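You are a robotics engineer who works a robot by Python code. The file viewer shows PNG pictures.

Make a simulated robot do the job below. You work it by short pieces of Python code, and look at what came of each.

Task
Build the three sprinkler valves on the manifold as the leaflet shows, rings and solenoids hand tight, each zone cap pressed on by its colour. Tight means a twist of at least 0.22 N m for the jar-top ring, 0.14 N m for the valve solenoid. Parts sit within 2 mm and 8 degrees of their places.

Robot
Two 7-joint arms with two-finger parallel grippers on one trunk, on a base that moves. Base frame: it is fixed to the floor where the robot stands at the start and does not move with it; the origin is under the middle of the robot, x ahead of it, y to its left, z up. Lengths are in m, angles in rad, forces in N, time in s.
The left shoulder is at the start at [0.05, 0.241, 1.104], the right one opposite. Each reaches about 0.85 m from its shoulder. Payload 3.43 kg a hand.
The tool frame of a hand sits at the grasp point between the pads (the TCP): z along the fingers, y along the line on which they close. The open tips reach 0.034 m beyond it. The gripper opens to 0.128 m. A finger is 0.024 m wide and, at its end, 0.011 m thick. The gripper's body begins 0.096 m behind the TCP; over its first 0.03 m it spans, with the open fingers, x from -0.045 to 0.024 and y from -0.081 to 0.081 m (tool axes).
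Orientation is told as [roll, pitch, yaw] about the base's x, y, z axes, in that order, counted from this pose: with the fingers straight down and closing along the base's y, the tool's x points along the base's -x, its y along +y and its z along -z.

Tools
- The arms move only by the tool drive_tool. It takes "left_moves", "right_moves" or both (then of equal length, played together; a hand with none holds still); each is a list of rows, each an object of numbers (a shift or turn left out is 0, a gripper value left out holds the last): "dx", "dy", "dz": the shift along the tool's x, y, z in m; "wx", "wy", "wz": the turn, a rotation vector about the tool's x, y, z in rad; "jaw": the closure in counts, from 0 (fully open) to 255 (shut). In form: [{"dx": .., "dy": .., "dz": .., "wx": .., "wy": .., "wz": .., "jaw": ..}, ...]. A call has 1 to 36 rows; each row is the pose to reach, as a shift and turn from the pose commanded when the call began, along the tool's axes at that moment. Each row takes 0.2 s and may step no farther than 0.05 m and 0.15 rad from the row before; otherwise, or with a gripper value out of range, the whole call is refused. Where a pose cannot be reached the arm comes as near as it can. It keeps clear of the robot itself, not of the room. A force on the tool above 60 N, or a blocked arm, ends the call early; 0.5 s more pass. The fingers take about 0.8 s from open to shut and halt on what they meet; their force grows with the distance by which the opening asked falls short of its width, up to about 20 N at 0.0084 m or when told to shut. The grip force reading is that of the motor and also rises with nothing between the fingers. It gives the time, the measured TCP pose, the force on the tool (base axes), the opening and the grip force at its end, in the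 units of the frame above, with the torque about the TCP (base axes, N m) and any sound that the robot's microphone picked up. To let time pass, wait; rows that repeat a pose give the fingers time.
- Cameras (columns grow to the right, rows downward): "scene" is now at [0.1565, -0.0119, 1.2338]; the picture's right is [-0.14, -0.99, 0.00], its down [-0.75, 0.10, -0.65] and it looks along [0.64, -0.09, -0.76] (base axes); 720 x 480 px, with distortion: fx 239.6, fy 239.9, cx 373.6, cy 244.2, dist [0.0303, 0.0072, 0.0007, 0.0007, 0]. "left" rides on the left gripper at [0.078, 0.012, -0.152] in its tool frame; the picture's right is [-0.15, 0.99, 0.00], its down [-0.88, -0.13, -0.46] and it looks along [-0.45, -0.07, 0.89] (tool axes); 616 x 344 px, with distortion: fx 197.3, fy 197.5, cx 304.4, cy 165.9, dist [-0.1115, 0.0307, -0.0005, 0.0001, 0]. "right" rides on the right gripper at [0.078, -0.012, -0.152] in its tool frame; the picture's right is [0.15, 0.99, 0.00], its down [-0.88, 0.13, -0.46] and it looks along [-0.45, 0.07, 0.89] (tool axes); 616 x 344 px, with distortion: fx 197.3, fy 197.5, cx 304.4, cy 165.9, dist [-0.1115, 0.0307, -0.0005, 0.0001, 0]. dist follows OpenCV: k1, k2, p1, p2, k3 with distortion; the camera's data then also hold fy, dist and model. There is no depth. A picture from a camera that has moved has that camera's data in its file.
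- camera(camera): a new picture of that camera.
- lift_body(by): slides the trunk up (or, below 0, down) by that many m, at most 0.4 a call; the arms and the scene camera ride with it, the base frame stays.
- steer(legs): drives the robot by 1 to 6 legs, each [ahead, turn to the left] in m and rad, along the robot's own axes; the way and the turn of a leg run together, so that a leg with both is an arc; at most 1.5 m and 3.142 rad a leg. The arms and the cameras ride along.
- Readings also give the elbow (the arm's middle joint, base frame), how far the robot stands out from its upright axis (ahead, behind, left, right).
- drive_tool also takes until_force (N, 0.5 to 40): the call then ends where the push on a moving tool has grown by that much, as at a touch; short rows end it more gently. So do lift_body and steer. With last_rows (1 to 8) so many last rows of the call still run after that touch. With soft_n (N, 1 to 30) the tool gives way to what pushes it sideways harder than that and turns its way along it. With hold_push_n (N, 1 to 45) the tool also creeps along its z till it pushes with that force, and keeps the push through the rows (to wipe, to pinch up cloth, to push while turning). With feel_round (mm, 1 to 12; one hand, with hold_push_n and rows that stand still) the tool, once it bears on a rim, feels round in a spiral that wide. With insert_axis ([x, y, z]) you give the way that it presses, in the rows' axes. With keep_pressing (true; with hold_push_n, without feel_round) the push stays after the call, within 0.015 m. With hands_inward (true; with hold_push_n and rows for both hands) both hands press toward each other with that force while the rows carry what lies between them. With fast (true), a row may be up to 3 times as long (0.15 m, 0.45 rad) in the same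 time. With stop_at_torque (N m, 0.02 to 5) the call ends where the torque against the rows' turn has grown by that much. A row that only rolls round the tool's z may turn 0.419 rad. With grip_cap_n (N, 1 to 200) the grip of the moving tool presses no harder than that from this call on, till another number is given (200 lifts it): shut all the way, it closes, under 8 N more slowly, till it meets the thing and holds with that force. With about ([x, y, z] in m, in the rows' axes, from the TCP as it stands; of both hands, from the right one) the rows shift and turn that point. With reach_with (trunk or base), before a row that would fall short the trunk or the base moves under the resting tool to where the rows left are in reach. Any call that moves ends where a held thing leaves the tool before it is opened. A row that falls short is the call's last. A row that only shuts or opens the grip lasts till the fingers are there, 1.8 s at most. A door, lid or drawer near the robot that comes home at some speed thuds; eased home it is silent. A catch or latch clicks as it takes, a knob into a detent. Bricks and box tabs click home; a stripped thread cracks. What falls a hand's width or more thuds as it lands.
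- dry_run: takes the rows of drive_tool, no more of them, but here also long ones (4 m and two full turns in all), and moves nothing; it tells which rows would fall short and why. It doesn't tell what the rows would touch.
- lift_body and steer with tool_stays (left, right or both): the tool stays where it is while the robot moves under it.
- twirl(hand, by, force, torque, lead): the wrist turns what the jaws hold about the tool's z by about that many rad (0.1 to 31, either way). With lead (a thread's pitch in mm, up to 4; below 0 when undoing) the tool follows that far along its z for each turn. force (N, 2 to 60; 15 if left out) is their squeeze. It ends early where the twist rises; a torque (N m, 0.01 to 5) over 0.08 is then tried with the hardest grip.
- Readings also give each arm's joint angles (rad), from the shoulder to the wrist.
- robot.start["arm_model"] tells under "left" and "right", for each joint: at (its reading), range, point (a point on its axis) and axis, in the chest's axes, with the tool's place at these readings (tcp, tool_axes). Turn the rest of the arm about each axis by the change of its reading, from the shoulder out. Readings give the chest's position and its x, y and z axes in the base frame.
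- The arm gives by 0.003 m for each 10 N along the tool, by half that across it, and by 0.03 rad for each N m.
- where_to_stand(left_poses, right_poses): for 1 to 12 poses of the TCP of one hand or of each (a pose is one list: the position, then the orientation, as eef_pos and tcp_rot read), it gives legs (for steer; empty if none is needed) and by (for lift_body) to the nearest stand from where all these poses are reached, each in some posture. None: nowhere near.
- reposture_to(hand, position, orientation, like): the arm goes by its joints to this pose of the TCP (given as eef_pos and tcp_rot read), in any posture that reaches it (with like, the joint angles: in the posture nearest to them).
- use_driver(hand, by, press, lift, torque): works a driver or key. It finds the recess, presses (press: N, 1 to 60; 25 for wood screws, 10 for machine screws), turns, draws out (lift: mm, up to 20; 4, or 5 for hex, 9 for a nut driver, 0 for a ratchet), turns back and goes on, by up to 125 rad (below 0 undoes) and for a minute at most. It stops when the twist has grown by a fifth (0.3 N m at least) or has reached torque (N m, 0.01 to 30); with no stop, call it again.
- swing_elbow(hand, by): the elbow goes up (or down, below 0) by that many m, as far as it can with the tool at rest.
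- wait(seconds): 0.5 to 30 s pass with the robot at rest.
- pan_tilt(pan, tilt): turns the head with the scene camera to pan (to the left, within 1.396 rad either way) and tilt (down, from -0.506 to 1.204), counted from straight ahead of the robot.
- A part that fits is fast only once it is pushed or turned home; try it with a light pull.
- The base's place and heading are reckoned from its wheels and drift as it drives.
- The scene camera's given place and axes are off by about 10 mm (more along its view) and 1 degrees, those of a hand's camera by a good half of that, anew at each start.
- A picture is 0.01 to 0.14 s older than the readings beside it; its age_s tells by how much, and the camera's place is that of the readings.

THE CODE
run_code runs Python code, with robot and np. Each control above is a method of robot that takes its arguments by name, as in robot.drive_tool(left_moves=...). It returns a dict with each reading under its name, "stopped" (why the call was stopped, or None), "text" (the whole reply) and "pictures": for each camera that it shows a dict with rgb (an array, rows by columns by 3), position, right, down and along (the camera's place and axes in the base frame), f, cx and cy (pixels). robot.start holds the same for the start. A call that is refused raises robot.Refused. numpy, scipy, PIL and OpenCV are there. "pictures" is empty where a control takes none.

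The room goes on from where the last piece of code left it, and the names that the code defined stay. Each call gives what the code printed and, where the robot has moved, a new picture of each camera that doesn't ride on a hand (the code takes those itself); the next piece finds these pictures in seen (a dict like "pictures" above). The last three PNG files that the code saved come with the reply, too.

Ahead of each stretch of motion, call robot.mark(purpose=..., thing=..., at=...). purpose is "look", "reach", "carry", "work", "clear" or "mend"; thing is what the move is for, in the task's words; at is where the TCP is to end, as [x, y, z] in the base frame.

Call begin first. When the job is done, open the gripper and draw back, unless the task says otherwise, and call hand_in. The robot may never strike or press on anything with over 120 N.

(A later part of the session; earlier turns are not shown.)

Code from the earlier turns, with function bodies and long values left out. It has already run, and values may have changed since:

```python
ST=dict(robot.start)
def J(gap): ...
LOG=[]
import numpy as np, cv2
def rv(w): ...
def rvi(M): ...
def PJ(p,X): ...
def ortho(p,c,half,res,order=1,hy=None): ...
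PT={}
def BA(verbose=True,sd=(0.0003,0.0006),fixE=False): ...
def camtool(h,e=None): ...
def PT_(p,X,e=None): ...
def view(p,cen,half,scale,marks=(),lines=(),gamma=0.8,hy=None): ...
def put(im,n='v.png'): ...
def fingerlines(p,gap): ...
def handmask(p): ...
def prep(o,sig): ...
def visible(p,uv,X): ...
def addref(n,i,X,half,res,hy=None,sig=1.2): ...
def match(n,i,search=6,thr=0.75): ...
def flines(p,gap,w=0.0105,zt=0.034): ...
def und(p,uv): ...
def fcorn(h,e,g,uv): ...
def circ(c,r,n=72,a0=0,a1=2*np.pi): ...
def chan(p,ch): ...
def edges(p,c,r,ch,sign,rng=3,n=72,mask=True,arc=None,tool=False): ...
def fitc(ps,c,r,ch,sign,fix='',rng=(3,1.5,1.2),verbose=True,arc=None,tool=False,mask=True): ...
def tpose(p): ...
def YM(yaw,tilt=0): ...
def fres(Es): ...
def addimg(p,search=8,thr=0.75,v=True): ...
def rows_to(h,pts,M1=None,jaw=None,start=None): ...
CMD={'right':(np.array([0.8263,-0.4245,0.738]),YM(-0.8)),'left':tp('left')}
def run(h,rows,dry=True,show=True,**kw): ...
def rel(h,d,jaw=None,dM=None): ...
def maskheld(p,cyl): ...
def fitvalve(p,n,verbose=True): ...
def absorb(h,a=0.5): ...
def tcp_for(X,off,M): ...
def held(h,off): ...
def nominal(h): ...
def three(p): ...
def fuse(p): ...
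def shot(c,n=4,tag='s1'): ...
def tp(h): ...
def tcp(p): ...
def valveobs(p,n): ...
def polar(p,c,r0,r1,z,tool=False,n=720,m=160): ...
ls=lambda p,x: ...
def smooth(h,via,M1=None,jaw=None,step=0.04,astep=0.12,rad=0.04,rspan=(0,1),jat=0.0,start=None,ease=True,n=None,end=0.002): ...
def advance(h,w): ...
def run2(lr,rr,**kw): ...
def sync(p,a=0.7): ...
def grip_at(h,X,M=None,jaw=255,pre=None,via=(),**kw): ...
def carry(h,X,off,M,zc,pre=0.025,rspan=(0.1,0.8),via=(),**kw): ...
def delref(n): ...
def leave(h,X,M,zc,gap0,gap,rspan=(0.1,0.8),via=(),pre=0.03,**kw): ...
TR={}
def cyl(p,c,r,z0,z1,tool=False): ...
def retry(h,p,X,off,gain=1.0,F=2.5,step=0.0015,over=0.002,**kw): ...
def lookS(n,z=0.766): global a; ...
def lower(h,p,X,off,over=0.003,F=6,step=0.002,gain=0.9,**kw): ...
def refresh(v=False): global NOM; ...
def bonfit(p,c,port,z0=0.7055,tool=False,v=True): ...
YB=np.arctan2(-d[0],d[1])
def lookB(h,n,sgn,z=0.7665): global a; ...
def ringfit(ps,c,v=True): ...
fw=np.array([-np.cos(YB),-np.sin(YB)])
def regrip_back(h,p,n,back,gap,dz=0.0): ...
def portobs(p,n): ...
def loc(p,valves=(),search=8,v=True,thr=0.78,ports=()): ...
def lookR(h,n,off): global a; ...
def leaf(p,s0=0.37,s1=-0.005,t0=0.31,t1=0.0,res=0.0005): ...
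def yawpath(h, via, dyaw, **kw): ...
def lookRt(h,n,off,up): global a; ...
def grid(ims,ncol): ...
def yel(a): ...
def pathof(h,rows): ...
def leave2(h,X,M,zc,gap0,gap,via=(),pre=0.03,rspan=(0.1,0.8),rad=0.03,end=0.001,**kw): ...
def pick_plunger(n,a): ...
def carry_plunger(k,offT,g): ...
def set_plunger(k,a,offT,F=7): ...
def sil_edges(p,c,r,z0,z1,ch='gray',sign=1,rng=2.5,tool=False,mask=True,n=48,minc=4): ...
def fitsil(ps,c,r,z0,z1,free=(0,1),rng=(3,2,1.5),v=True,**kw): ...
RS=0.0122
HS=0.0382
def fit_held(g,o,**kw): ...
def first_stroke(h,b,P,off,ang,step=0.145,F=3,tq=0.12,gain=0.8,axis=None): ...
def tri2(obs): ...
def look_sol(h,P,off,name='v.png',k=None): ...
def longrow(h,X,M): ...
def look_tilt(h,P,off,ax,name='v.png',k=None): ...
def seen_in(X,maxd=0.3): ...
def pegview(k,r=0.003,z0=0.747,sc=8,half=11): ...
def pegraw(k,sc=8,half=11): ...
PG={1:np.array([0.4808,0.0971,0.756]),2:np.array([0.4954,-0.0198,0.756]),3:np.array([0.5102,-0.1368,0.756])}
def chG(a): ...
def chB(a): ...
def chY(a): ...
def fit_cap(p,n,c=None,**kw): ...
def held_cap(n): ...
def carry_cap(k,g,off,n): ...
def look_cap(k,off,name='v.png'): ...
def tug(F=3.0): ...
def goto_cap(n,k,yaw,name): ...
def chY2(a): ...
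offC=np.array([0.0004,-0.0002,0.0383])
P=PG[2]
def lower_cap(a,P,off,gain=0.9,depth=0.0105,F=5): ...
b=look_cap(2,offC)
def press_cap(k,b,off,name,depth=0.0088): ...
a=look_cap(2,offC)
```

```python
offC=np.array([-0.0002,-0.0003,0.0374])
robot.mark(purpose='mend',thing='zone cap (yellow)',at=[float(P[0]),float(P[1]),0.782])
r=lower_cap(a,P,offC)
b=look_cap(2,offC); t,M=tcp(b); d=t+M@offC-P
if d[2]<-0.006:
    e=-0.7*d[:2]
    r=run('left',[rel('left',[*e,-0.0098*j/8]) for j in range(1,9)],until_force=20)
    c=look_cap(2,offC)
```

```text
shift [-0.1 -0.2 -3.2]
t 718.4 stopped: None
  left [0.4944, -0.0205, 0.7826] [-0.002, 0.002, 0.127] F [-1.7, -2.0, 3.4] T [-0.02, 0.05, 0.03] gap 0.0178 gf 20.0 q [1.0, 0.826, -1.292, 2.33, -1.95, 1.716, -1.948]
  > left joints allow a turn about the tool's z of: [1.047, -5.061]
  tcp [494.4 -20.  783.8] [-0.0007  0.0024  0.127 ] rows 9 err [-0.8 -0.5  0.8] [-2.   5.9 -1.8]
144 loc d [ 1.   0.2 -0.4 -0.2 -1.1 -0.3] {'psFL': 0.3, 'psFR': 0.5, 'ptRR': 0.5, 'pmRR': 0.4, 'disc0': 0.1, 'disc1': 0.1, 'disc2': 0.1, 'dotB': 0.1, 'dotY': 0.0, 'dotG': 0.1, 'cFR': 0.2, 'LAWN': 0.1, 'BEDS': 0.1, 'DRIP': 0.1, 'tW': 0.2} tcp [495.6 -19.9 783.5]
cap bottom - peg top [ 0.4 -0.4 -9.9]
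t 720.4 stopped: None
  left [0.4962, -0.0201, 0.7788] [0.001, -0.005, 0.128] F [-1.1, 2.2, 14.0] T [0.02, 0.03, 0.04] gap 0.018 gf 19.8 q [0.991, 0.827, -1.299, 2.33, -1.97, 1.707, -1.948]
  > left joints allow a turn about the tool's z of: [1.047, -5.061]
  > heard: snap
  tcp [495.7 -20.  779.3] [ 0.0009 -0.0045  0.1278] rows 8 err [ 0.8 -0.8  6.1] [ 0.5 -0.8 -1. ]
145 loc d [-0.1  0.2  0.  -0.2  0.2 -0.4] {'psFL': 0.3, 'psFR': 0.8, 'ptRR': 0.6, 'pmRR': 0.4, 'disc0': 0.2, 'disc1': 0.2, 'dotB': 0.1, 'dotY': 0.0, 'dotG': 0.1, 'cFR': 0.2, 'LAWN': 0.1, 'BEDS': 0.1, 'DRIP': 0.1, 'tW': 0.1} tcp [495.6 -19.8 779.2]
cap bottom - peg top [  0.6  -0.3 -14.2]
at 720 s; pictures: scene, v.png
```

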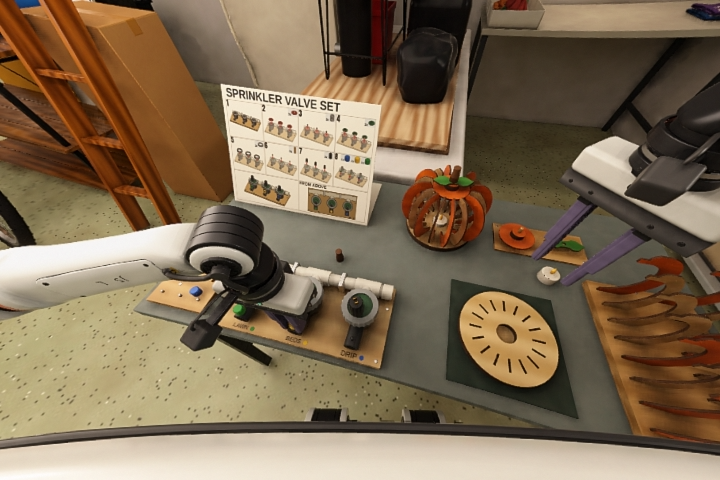

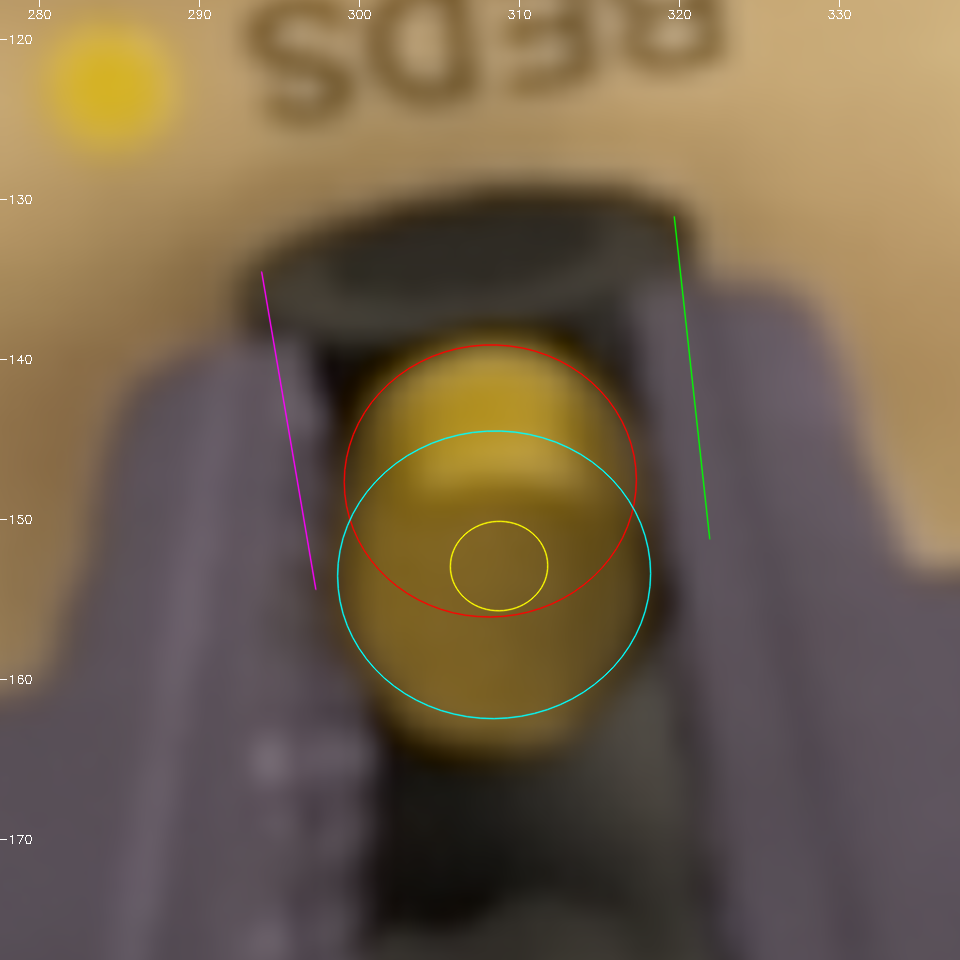

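```python
def tug(target=1.8):
    pa=tp('left')[0]; z0=pa[2]; d=pa-CMD['left'][0]
    r=run('left',[rel('left',d*s) for s in(0.5,0.85,1,1,1)],show=False); f=np.array(r['left_force']); txt=r['text']; print('unloaded',f,'pop' in txt)
    for it in range(3):
        if f[2]<=-target or 'pop' in txt: break
        up=min(0.0012,0.0004*(f[2]+target+0.4)); e=0.00015*f[:2]
        r=run('left',[rel('left',[*e,up])]*3,show=False); f=np.array(r['left_force']); txt+=r['text']
        print('up',round(up*1000,1),'F',f,'rise',round(1000*(tp('left')[0][2]-z0),1),'pop' in txt)
    return 'pop' not in txt,f
robot.mark(purpose='work',thing='zone cap (yellow)',at=[float(P[0]),float(P[1]),0.78])
ok,f=tug()
```

```text
unloaded [-0.8  1.3  0.8] False
up 1.2 F [-0.3  2.1 -2. ] rise 0.5 False
at 722 s; pictures: scene
```

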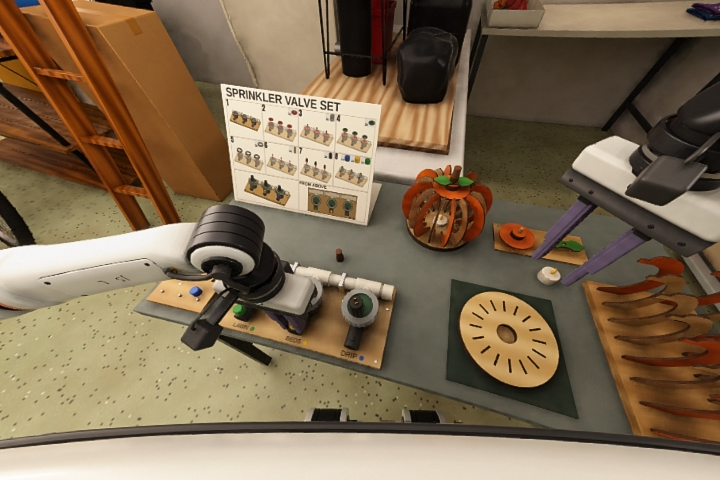

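```python
def goto_cap(n,k,yaw,name):
    p0=CMD['left'][0]; X=np.r_[TR[n][:2],0.776]
    via=[np.r_[p0[:2],0.828]]
    if k>1: via+=[np.r_[PG[1][:2]+0.012*fw[:2]+[0,0.03],0.83]]
    via+=[np.r_[X[:2]-[0.003,0.025],0.818],np.r_[X[:2],0.795],X]
    rows=[rel('left',[0,0,-0.0012],J(0.030))]+smooth('left',via,YM(yaw),rad=0.03,end=0.001,rspan=(0.4,0.85),jaw=J(0.032),jat=0.3)
    print((pathof('left',rows)*1000).round(0).tolist())
    robot.mark(purpose='reach',thing='zone cap (%s)'%name,at=np.r_[X[:2],0.7535].tolist())
    r=run('left',rows)
    a=shot('left',6); loc(a); x=fit_cap(a,n)
    put(view(a,(308,172),308,2,hy=172),'l.png')
    put(view(a,(308,140),30,16,lines=cyl(a,x,x[2],x[3],x[4])),'v.png')
    return a,x
a,x=goto_cap('cB',2,0.3,'blue')
```

```text
[[496.0, -20.0, 779.0], [496.0, -20.0, 795.0], [494.0, -9.0, 823.0], [487.0, 27.0, 829.0], [480.0, 63.0, 829.0], [474.0, 100.0, 830.0], [472.0, 137.0, 828.0], [478.0, 173.0, 823.0], [484.0, 209.0, 815.0], [487.0, 230.0, 798.0], [487.0, 235.0, 786.0], [487.0, 235.0, 780.0], [487.0, 235.0, 777.0], [487.0, 235.0, 776.0]]
t 725.3 stopped: None
  left [0.4894, 0.2362, 0.7773] [0.0, 0.003, 0.295] F [-1.0, -0.3, -0.2] T [0.02, 0.0, 0.0] gap 0.032 gf 0.1 q [0.925, 1.353, -1.126, 1.906, -1.756, 1.442, -2.667]
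  > left joints allow a turn about the tool's z of: [0.349, -5.585]
  tcp [489.6 236.1 776.9] [0.0009 0.0047 0.2944] rows 14 err [2.4 0.7 0.9] [-0.5  4.7 -5.6]
146 loc d [-0.2 -0.3 -0.4 -0.5 -0.6 -0.8] {'psFL': 0.1, 'dotY': 0.1, 'dotG': 0.1, 'LAWN': 0.1, 'BEDS': 0.2, 'tcFL': 0.2} tcp [489.5 235.6 776.5]
cyl [487.07 235.06   8.86 717.48 729.24] n [54] med 0.29
at 725 s; pictures: scene, l.png, v.png
```

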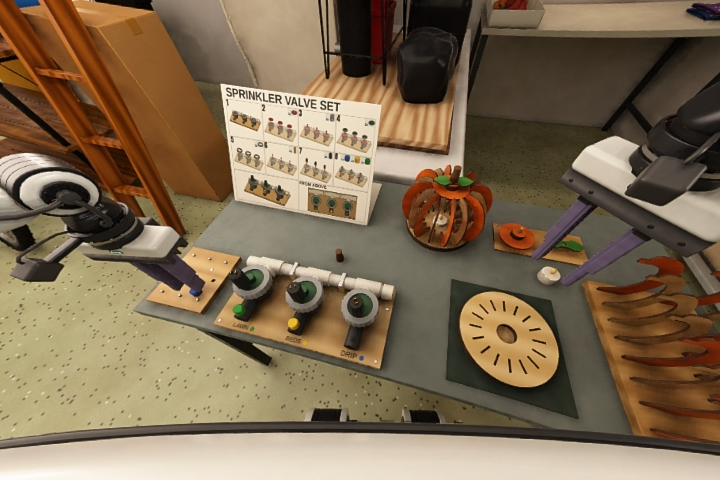

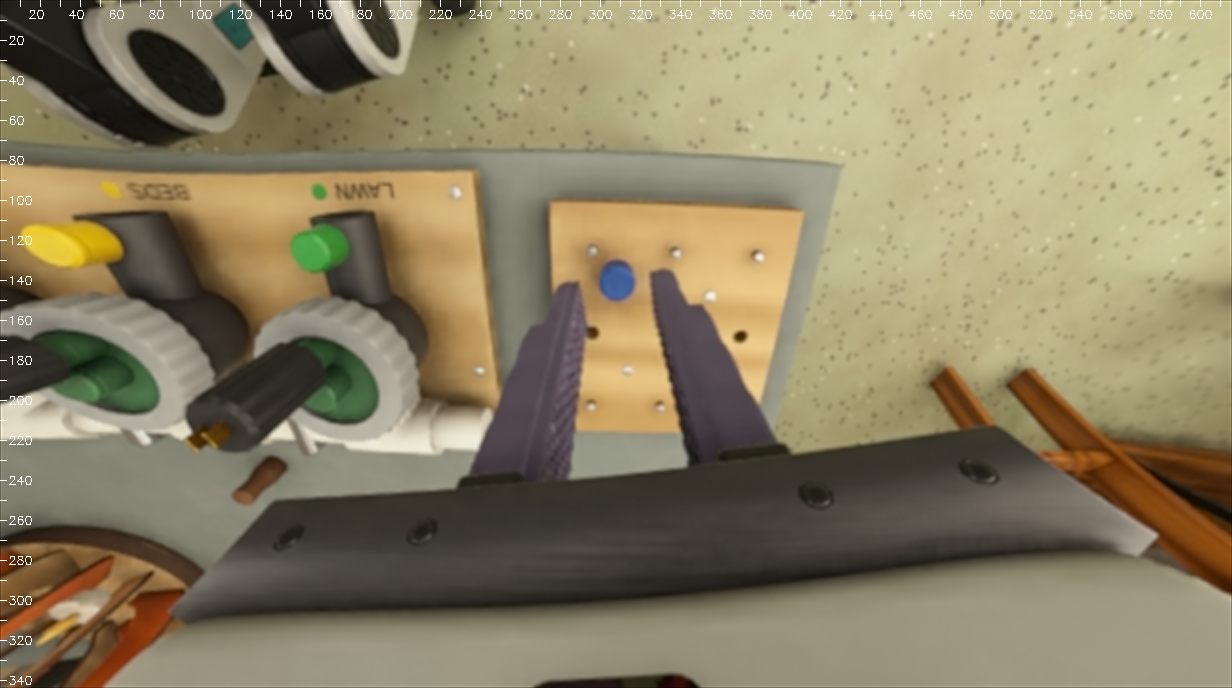

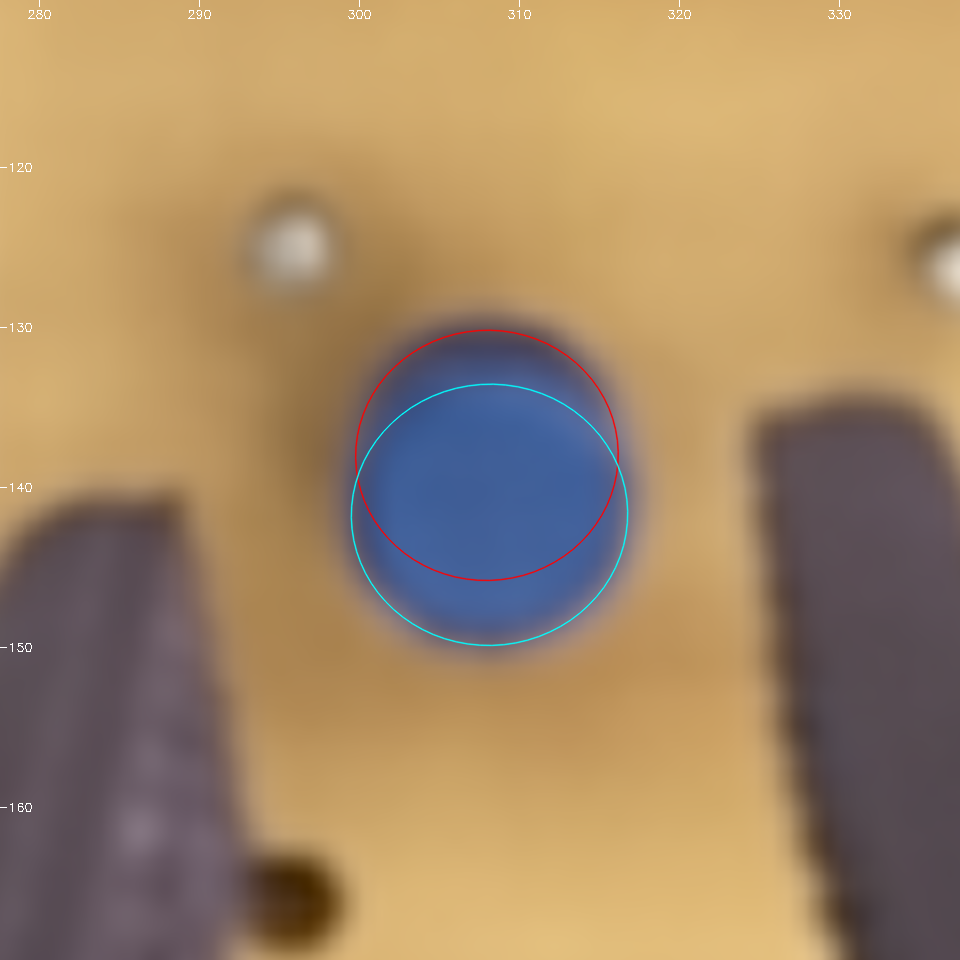

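```python
xy=fitsil([a],PG[2],0.009,0.7455,0.7605,free=(3,4),ch=chY2,sign=-1,rng=(4,3,2))
xg=fitsil([a],PG[1],0.0087,0.7455,0.7605,free=(3,4),ch=chG,sign=-1,rng=(4,3,2))
put(view(a,(95,125),90,7,hy=30,lines=cyl(a,PG[2],0.009,0.7452,0.7603)+cyl(a,PG[1],0.009,0.7452,0.7603)),'w.png')
sync(a,0.9); XL=np.r_[x[:2],0.7548]
robot.mark(purpose='reach',thing='zone cap (blue)',at=XL.tolist())
r=grip_at('left',XL,YM(0.3))
g,offC=held_cap('cB'); print(offC)
if 0.016<ST['left_finger_gap']<0.02:
    PGz=PG[3].copy(); PG[3]=PGz+[0,0,0.001]
    a=carry_cap(3,g,offC,'blue'); PG[3]=PGz
```

```text
cyl [495.4  -19.8    9.   745.96 760.51] n [86] med 0.25
cyl [480.8   97.1    8.7  744.95 760.05] n [66] med 0.16
t 726.9 stopped: None
  left [0.486, 0.2357, 0.7529] [0.0, 0.005, 0.295] F [-0.9, -0.1, -0.5] T [-0.01, -0.03, 0.0] gap 0.0182 gf 19.7 q [0.883, 1.344, -1.148, 1.892, -1.787, 1.384, -2.665]
  > left joints allow a turn about the tool's z of: [0.349, -5.585]
  tcp [486.4 235.4 753.6] [-0.0004  0.0046  0.2951] rows 4 err [-0.7  0.4 -1.2] [-1.7  4.3 -4.9]
147 loc d [ 0.2 -0.6  0.3  0.4  0.1 -0.8] {'psFL': 0.0, 'psRL': 0.3, 'dotY': 0.1, 'dotG': 0.1, 'LAWN': 0.1, 'BEDS': 0.2, 'tcFL': 0.4} tcp [486.6 234.9 753.9]
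expected bottom in tool [-0.93  0.35 38.09]
cyl [-0.21  0.22  8.86 36.41 24.65] n [51] med 0.15
[-0.0002 -0.0002  0.0381]
[[487.0, 235.0, 769.0], [485.0, 228.0, 800.0], [478.0, 196.0, 816.0], [472.0, 160.0, 825.0], [472.0, 122.0, 828.0], [476.0, 85.0, 828.0], [480.0, 47.0, 828.0], [484.0, 10.0, 828.0], [488.0, -27.0, 828.0], [492.0, -65.0, 828.0], [498.0, -102.0, 826.0], [507.0, -128.0, 820.0], [510.0, -136.0, 810.0], [510.0, -137.0, 803.0], [510.0, -137.0, 801.0], [510.0, -137.0, 799.0]]
t 730.5 stopped: None
  left [0.508, -0.1372, 0.8002] [-0.003, 0.0, 0.124] F [0.2, 0.3, -0.1] T [-0.01, 0.01, -0.01] gap 0.0182 gf 20.0 q [1.232, 0.401, -1.518, 2.238, -1.868, 1.693, -1.562]
  > left joints allow a turn about the tool's z of: [1.396, -4.712]
  tcp [ 508.3 -137.6  800.2] [-0.0039 -0.0006  0.1246] rows 16 err [-1.7 -1.   1.1] [-3.8 -1.1  0.4]
148 loc d [ 0.3 -0.1 -0.7 -0.2  0.2 -0.9] {'psFL': 0.2, 'psFR': 0.6, 'pmFR': 0.4, 'disc1': 0.0, 'disc2': 0.0, 'disc3': 0.1, 'dotB': 0.0, 'dotY': 0.1, 'dotG': 0.1, 'cFR': 0.6, 'LAWN': 0.1, 'BEDS': 0.1, 'DRIP': 0.1} tcp [ 508.6 -137.8  799.5]
cap bottom - peg top [-1.3 -1.3  4.4]
at 730 s; pictures: scene, w.png, v.png
```

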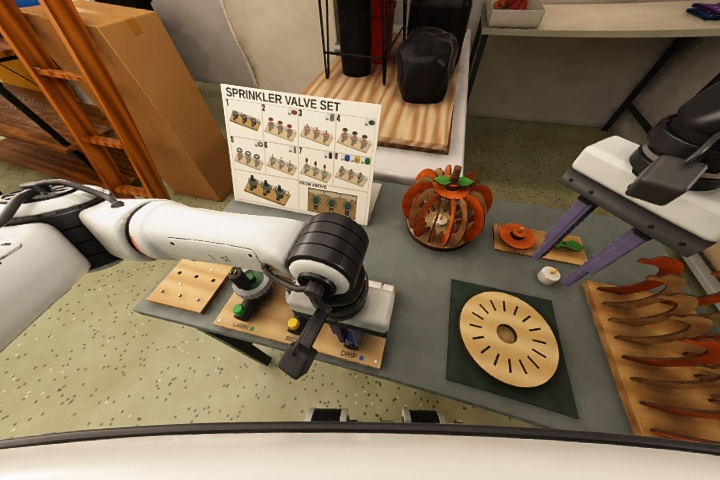

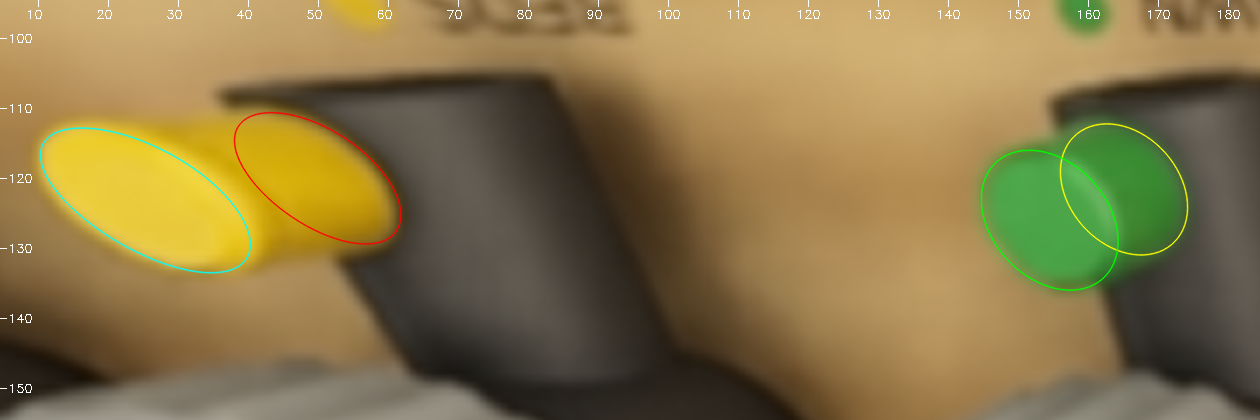

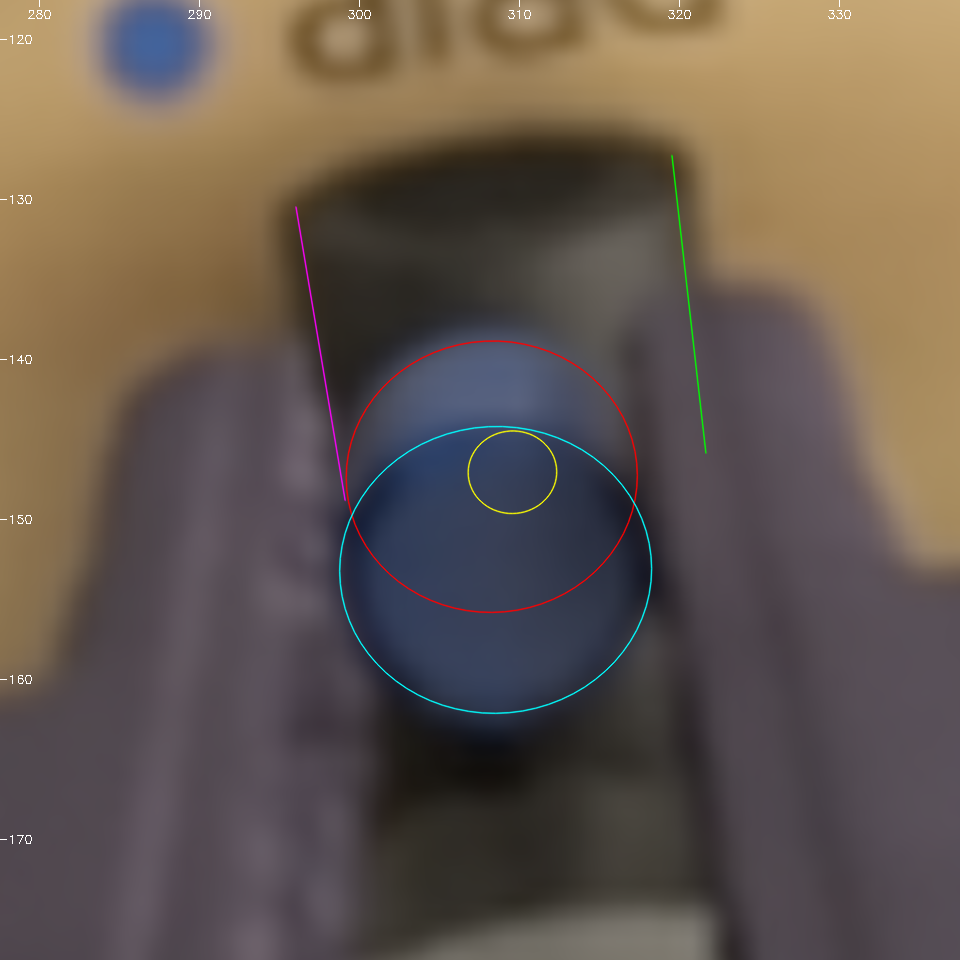

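```python
P=PG[3]
robot.mark(purpose='carry',thing='zone cap (blue)',at=[float(P[0]),float(P[1]),0.785])
r=lower_cap(a,P,offC,depth=0.0095)
b=look_cap(3,offC); t,M=tcp(b); d=t+M@offC-P
if d[2]<-0.006:
    robot.mark(purpose='work',thing='zone cap (blue)',at=[float(P[0]),float(P[1]),0.781])
    e=-0.7*d[:2]; dep=(0.0105+d[2])+0.0078-(t[2]-CMD['left'][0][2] if r['stopped'] is None else 0)
    print('press depth',dep)
    r=run('left',[rel('left',[*e,-dep*j/8]) for j in range(1,9)],until_force=20)
    c=look_cap(3,offC)
```

```text
shift [ 1.3  1.3 -5.4]
t 732.2 stopped: stopped in row 6 (left hand): the force on the tool changed by as much as was asked; the commanded pose now lies on the row's line, as far along as the tool got
  left [0.5096, -0.1365, 0.794] [-0.003, 0.0, 0.124] F [-1.2, -0.4, 0.3] T [0.03, -0.02, 0.02] gap 0.0182 gf 20.2 q [1.225, 0.407, -1.527, 2.229, -1.88, 1.684, -1.576]
  > left joints allow a turn about the tool's z of: [1.396, -4.712]
  > stopped in row 6 (left hand): the force on the tool changed by as much as was asked; the commanded pose now lies on the row's line, as far along as the tool got
  tcp [ 510.2 -136.3  794.2] [-0.0037  0.0007  0.1239] rows 9 err [0. 0. 0.] [0. 0. 0.]
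149 loc d [ 0.1  0.1 -0.  -0.2 -0.4 -0.3] {'psFL': 0.1, 'psFR': 0.4, 'pmFR': 0.5, 'disc1': 0.2, 'disc2': 0.1, 'disc3': 0.1, 'dotB': 0.0, 'dotY': 0.1, 'dotG': 0.2, 'cFR': 0.4, 'LAWN': 0.1, 'BEDS': 0.1, 'DRIP': 0.2} tcp [ 510.4 -136.2  794.2]
cap bottom - peg top [0.4 0.3 0.1]
at 732 s; pictures: scene, v.png
```

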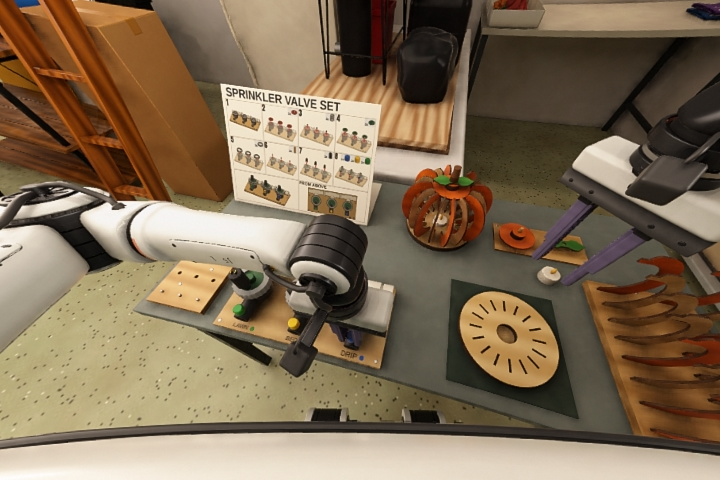

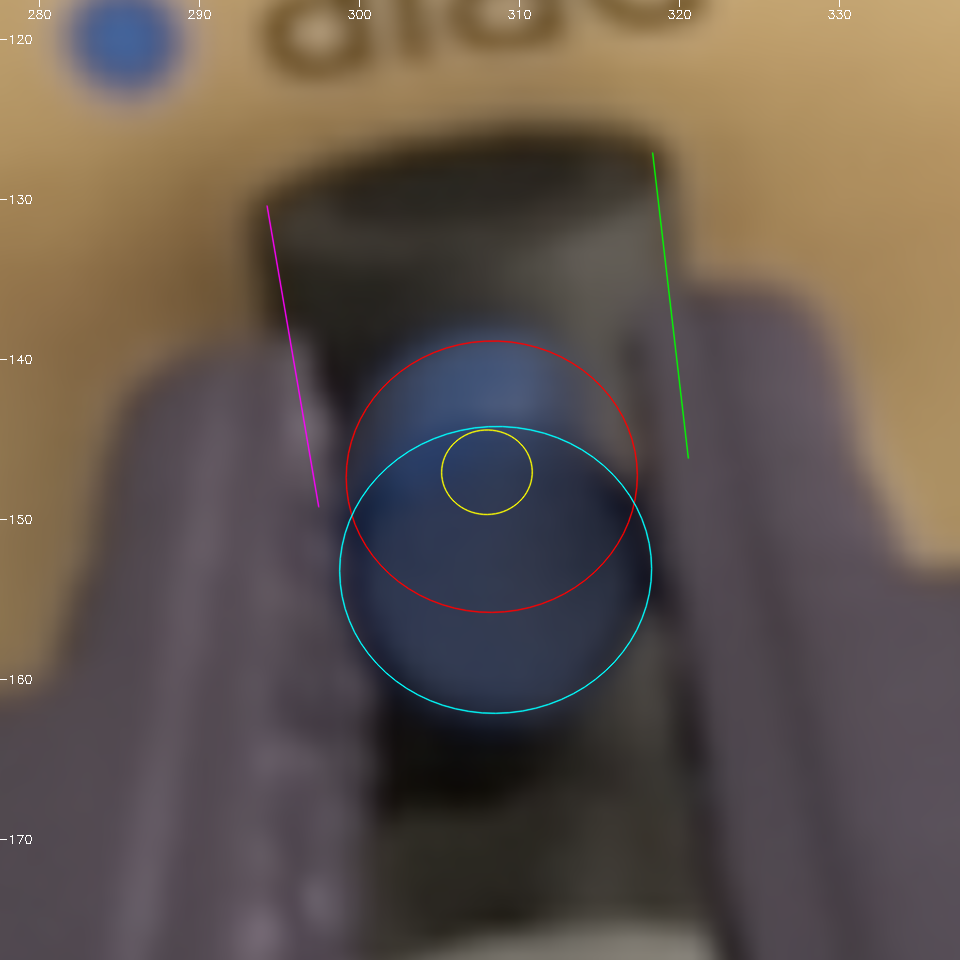

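```python
offC=np.array([-0.0005,-0.0002,0.0381])
robot.mark(purpose='carry',thing='zone cap (blue)',at=[float(P[0]),float(P[1]),0.785])
r=retry('left',b,P,offC,gain=1.0,F=5,step=0.002,over=0.0095)
b=look_cap(3,offC)
```

```text
t 733.8 stopped: stopped in row 5 (left hand): the force on the tool changed by as much as was asked; the commanded pose now lies on the row's line, as far along as the tool got
  left [0.5097, -0.1366, 0.7936] [-0.003, 0.0, 0.124] F [0.6, -0.1, -0.3] T [0.01, 0.0, 0.0] gap 0.0182 gf 20.2 q [1.225, 0.407, -1.529, 2.229, -1.881, 1.682, -1.576]
  > left joints allow a turn about the tool's z of: [1.396, -4.712]
  > stopped in row 5 (left hand): the force on the tool changed by as much as was asked; the commanded pose now lies on the row's line, as far along as the tool got
  tcp [ 510.2 -136.4  793.8] [-0.0039  0.0005  0.1237] rows 7 err [0. 0. 0.] [0. 0. 0.]
150 loc d [ 0.2  0.1 -0.   0.1 -0.9 -0.1] {'psFL': 0.2, 'psFR': 0.5, 'pmFR': 0.5, 'disc1': 0.1, 'disc2': 0.1, 'disc3': 0.1, 'dotB': 0.1, 'dotY': 0.1, 'dotG': 0.4, 'cFR': 0.4, 'LAWN': 0.2, 'BEDS': 0.1, 'DRIP': 0.1} tcp [ 510.6 -136.3  793.8]
cap bottom - peg top [ 0.9  0.2 -0.3]
at 734 s; pictures: scene, v.png
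```

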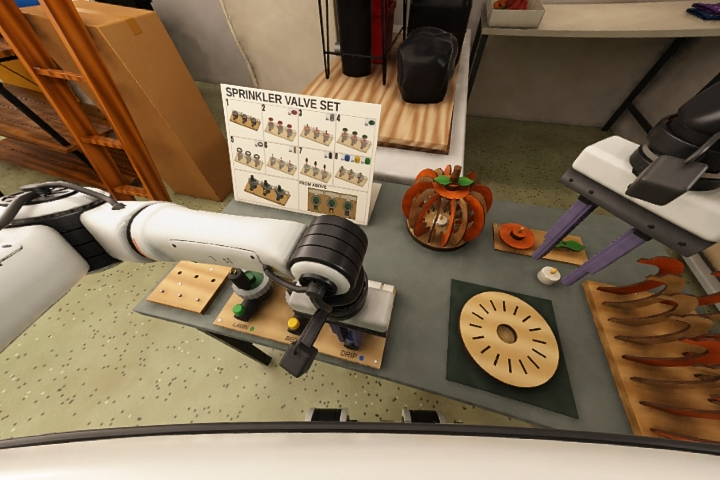

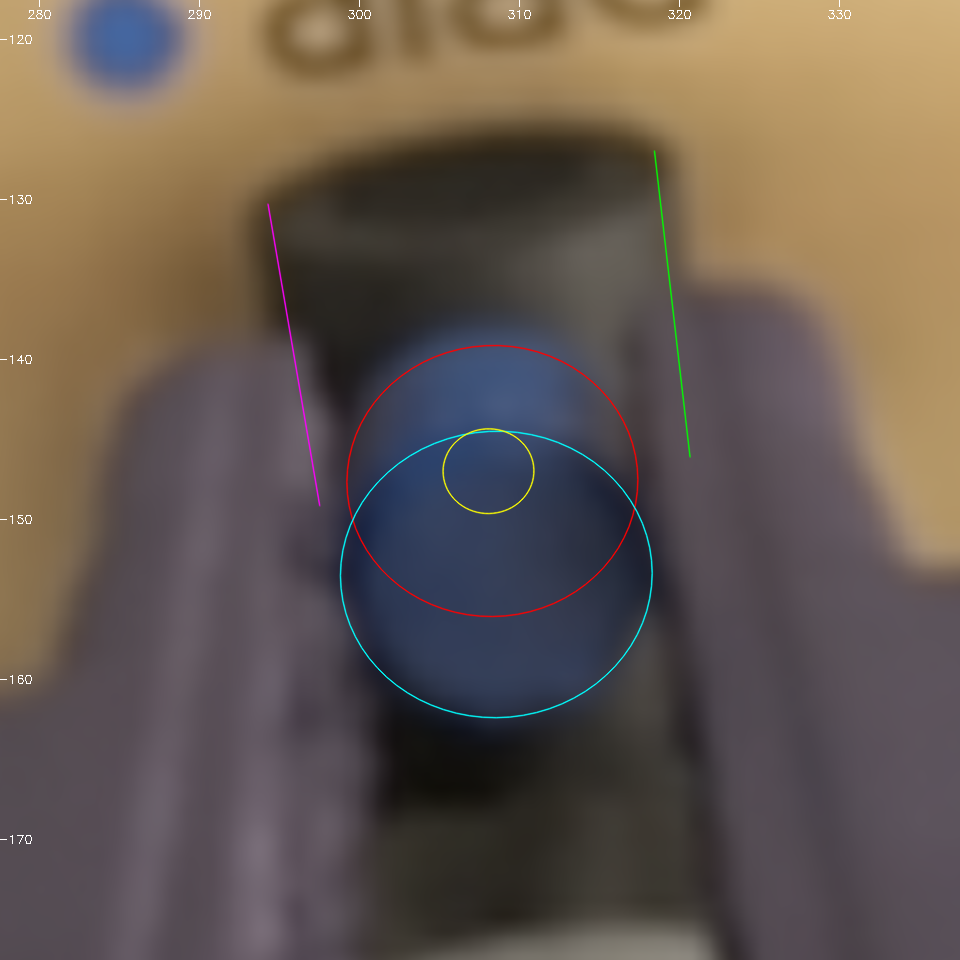

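```python
r=run('left',[dict(dx=0.)],dry=False,hold_push_n=5,feel_round=2)
b=look_cap(3,offC)
```

```text
t 741.2 stopped: stopped in row 1 (left hand): it sank and bears again, or is held from two sides; the commanded pose is now the measured one
  left [0.5096, -0.1373, 0.7864] [0.006, -0.018, 0.131] F [0.5, 0.3, 0.9] T [0.03, 0.03, -0.04] gap 0.0182 gf 19.8 q [1.216, 0.396, -1.557, 2.234, -1.922, 1.681, -1.55]
  > left joints allow a turn about the tool's z of: [1.571, -4.712]
  > the left tool went since the first touch: [-0.0014, -0.001, 0.0001]
  > stopped in row 1 (left hand): it sank and bears again, or is held from two sides; the commanded pose is now the measured one
  tcp [ 508.8 -137.6  786.6] [ 0.007  -0.0171  0.1301] rows 1 err [0. 0. 0.] [0. 0. 0.]
151 loc d [ 0.1  0.  -0.7  0.6  0.3 -0.2] {'psFL': 0.2, 'psFR': 0.4, 'disc1': 0.2, 'disc2': 0.0, 'disc3': 0.1, 'dotB': 0.0, 'dotY': 0.2, 'dotG': 0.2, 'cFR': 0.4, 'LAWN': 0.1, 'BEDS': 0.1, 'DRIP': 0.1} tcp [ 508.9 -137.6  785.9]
cap bottom - peg top [-0.2 -0.5 -8.2]
at 741 s; pictures: scene, v.png
```

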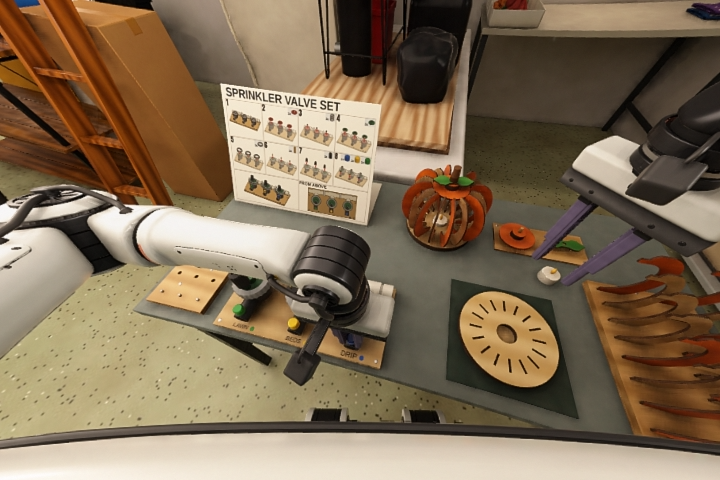

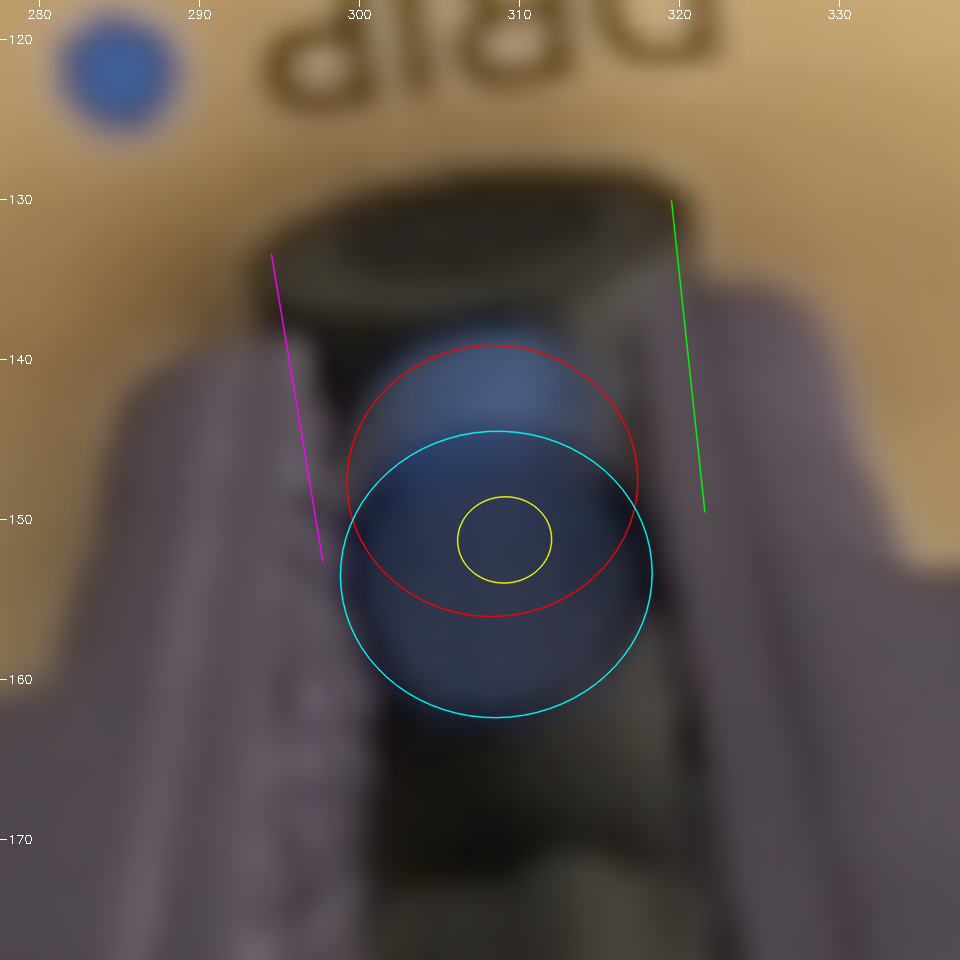

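```python
robot.mark(purpose='work',thing='zone cap (blue)',at=[float(P[0]),float(P[1]),0.781])
t,M=tcp(b); Mu=YM(YB); dM=Mu@M.T
cb=t+M@offC; tgt=cb+0.6*np.r_[(P-cb)[:2],0]-Mu@offC; e=(tgt-t)[:2]; print(e*1000)
rows=[rel('left',[*(e*min(1,j/2)),-0.0104*j/8],None,rv(rvi(dM)*min(1,j/2))) for j in range(1,9)]
r=run('left',rows,until_force=20)
c=look_cap(3,offC)
if 'snap' in r['text']: ok,f=tug()
```

```text
[0.7183 0.6854]
t 743.1 stopped: None
  left [0.5087, -0.1352, 0.7794] [-0.003, -0.004, 0.122] F [0.9, 1.8, 12.0] T [0.07, 0.02, 0.04] gap 0.0182 gf 20.4 q [1.208, 0.407, -1.562, 2.218, -1.922, 1.66, -1.581]
  > left joints allow a turn about the tool's z of: [1.396, -4.712]
  > heard: snap
  tcp [ 509.3 -136.2  780.7] [-0.0024 -0.0037  0.1221] rows 8 err [-0.3  0.8  4.5] [-1.4 -3.7 -2.4]
152 loc d [ 0.6 -0.5 -0.2  0.2  0.4 -0.6] {'psFL': 0.4, 'psFR': 0.5, 'disc1': 0.1, 'disc2': 0.2, 'disc3': 0.1, 'dotB': 0.1, 'dotY': 0.2, 'dotG': 0.2, 'cFR': 0.5, 'LAWN': 0.2, 'BEDS': 0.1, 'DRIP': 0.1} tcp [ 509.8 -136.8  780.5]
cap bottom - peg top [  0.2  -0.2 -13.6]
unloaded [-0.9 -0.2  3.7] False
up 1.2 F [ 2.1 -0.2 -2.6] rise -0.4 False
at 745 s; pictures: scene, v.png
```

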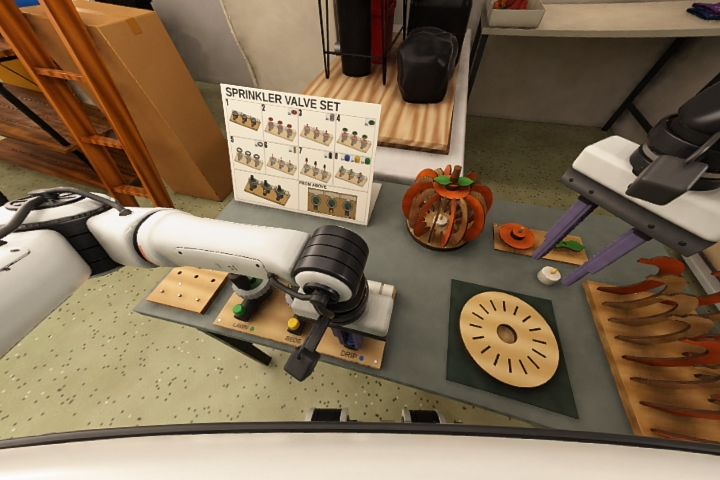

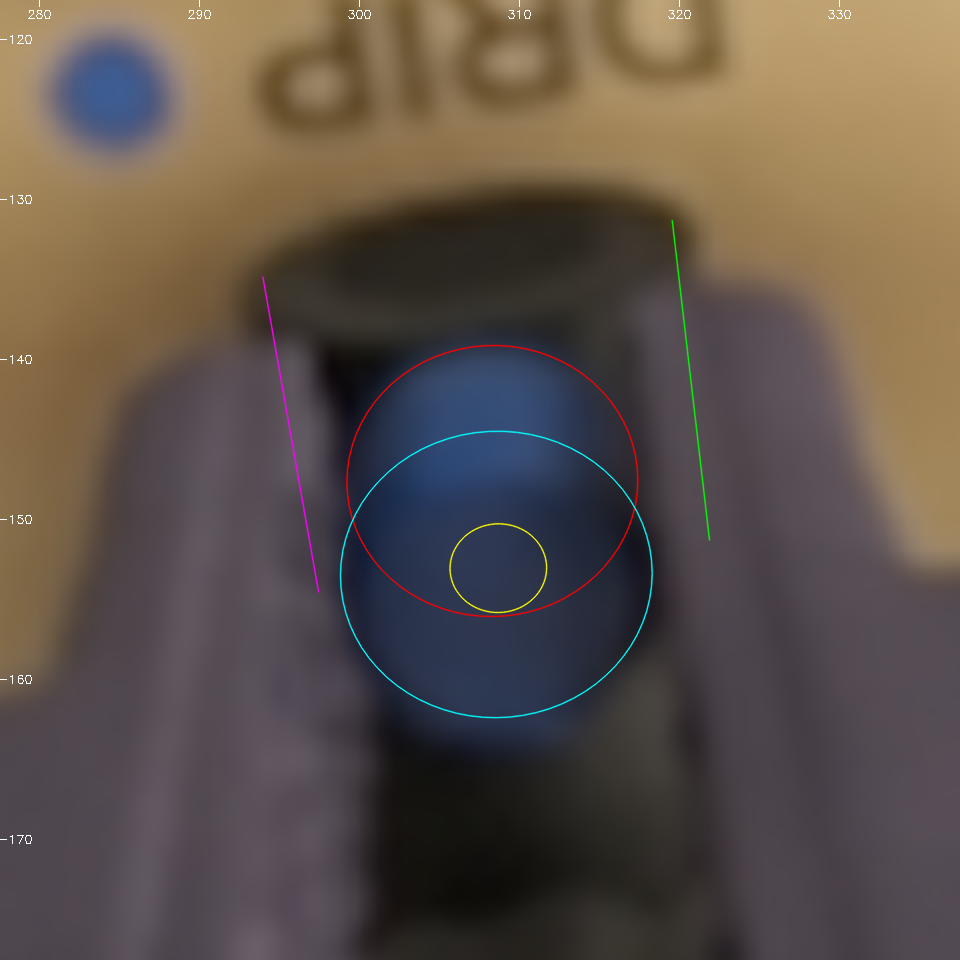

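```python
p0=CMD['left'][0]; XE=np.array([0.47,0.19,0.92])
rows=[rel('left',[0,0,-0.0012],J(0.030))]+smooth('left',[np.r_[p0[:2],0.89],XE],YM(0.2),rad=0.035,end=0.004,rspan=(0.4,0.9),jaw=J(0.06),jat=0.3)
robot.mark(purpose='clear',thing='zone cap (blue)',at=XE.tolist())
r=run('left',rows)
FL=shot('left',8); loc(FL); FR=shot('right',8); loc(FR); FS=shot('scene',8); addimg(FS,8,0.78,False)
def allL(p):
    L=[]
    for k in(1,2,3):
        L+=cyl(p,PT['P%d'%k],RS,0.7865,0.7865+HS)+cyl(p,PG[k],0.009,0.7453,0.7603)+[PJ(p,circ(np.r_[PT['V%d'%k][:2],0.7746],0.035))]
        L+=[L[-1][:1]]
    return L
cen=PJ(FL,np.r_[PT['V2'][:2]+0.02*fw[:2],0.77])
put(view(FL,cen,115,6,hy=70,lines=allL(FL)),'l.png')
put(view(FS,(300,305),105,7,hy=70),'s.png')
put(view(FR,(308,172),308,2,hy=172),'r.png')
```

```text
t 748.2 stopped: None
  left [0.468, 0.192, 0.9207] [-0.001, 0.005, 0.198] F [1.3, -0.8, 0.0] T [-0.01, -0.02, 0.02] gap 0.0601 gf 0.1 q [1.443, 1.417, -1.227, 2.112, -1.473, 1.772, -2.597]
  > left joints allow a turn about the tool's z of: [0.349, -5.585]
  tcp [468.6 191.4 920.5] [0.0005 0.0053 0.1988] rows 15 err [-1.4  1.4  0.5] [-0.6  5.3 -1.2]
153 loc d [ 0.5  0.4  0.6  0.2 -0.2 -0.1] {'psFL': 0.2, 'psFR': 1.3, 'psRL': 0.2, 'ptRR': 0.1, 'pmRL': 0.2, 'pmRR': 0.3, 'disc0': 0.1, 'disc1': 0.2, 'dotB': 0.2, 'dotY': 0.1, 'dotG': 0.1, 'cFR': 0.2, 'LAWN': 0.2, 'BEDS': 0.0, 'DRIP': 0.0, 'tcFL': 0.3} tcp [469.1 191.8 921.2]
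154 loc d [ 0.1  0.1  0.3  0.6 -0.3 -0.1] {'pmRL': 0.3, 'pmFR': 0.3, 'disc0': 0.0, 'disc1': 0.1, 'disc2': 0.1, 'disc3': 0.0} tcp [ 689.6 -409.4  930.7]
at 748 s; pictures: scene, l.png, s.png, r.png
```

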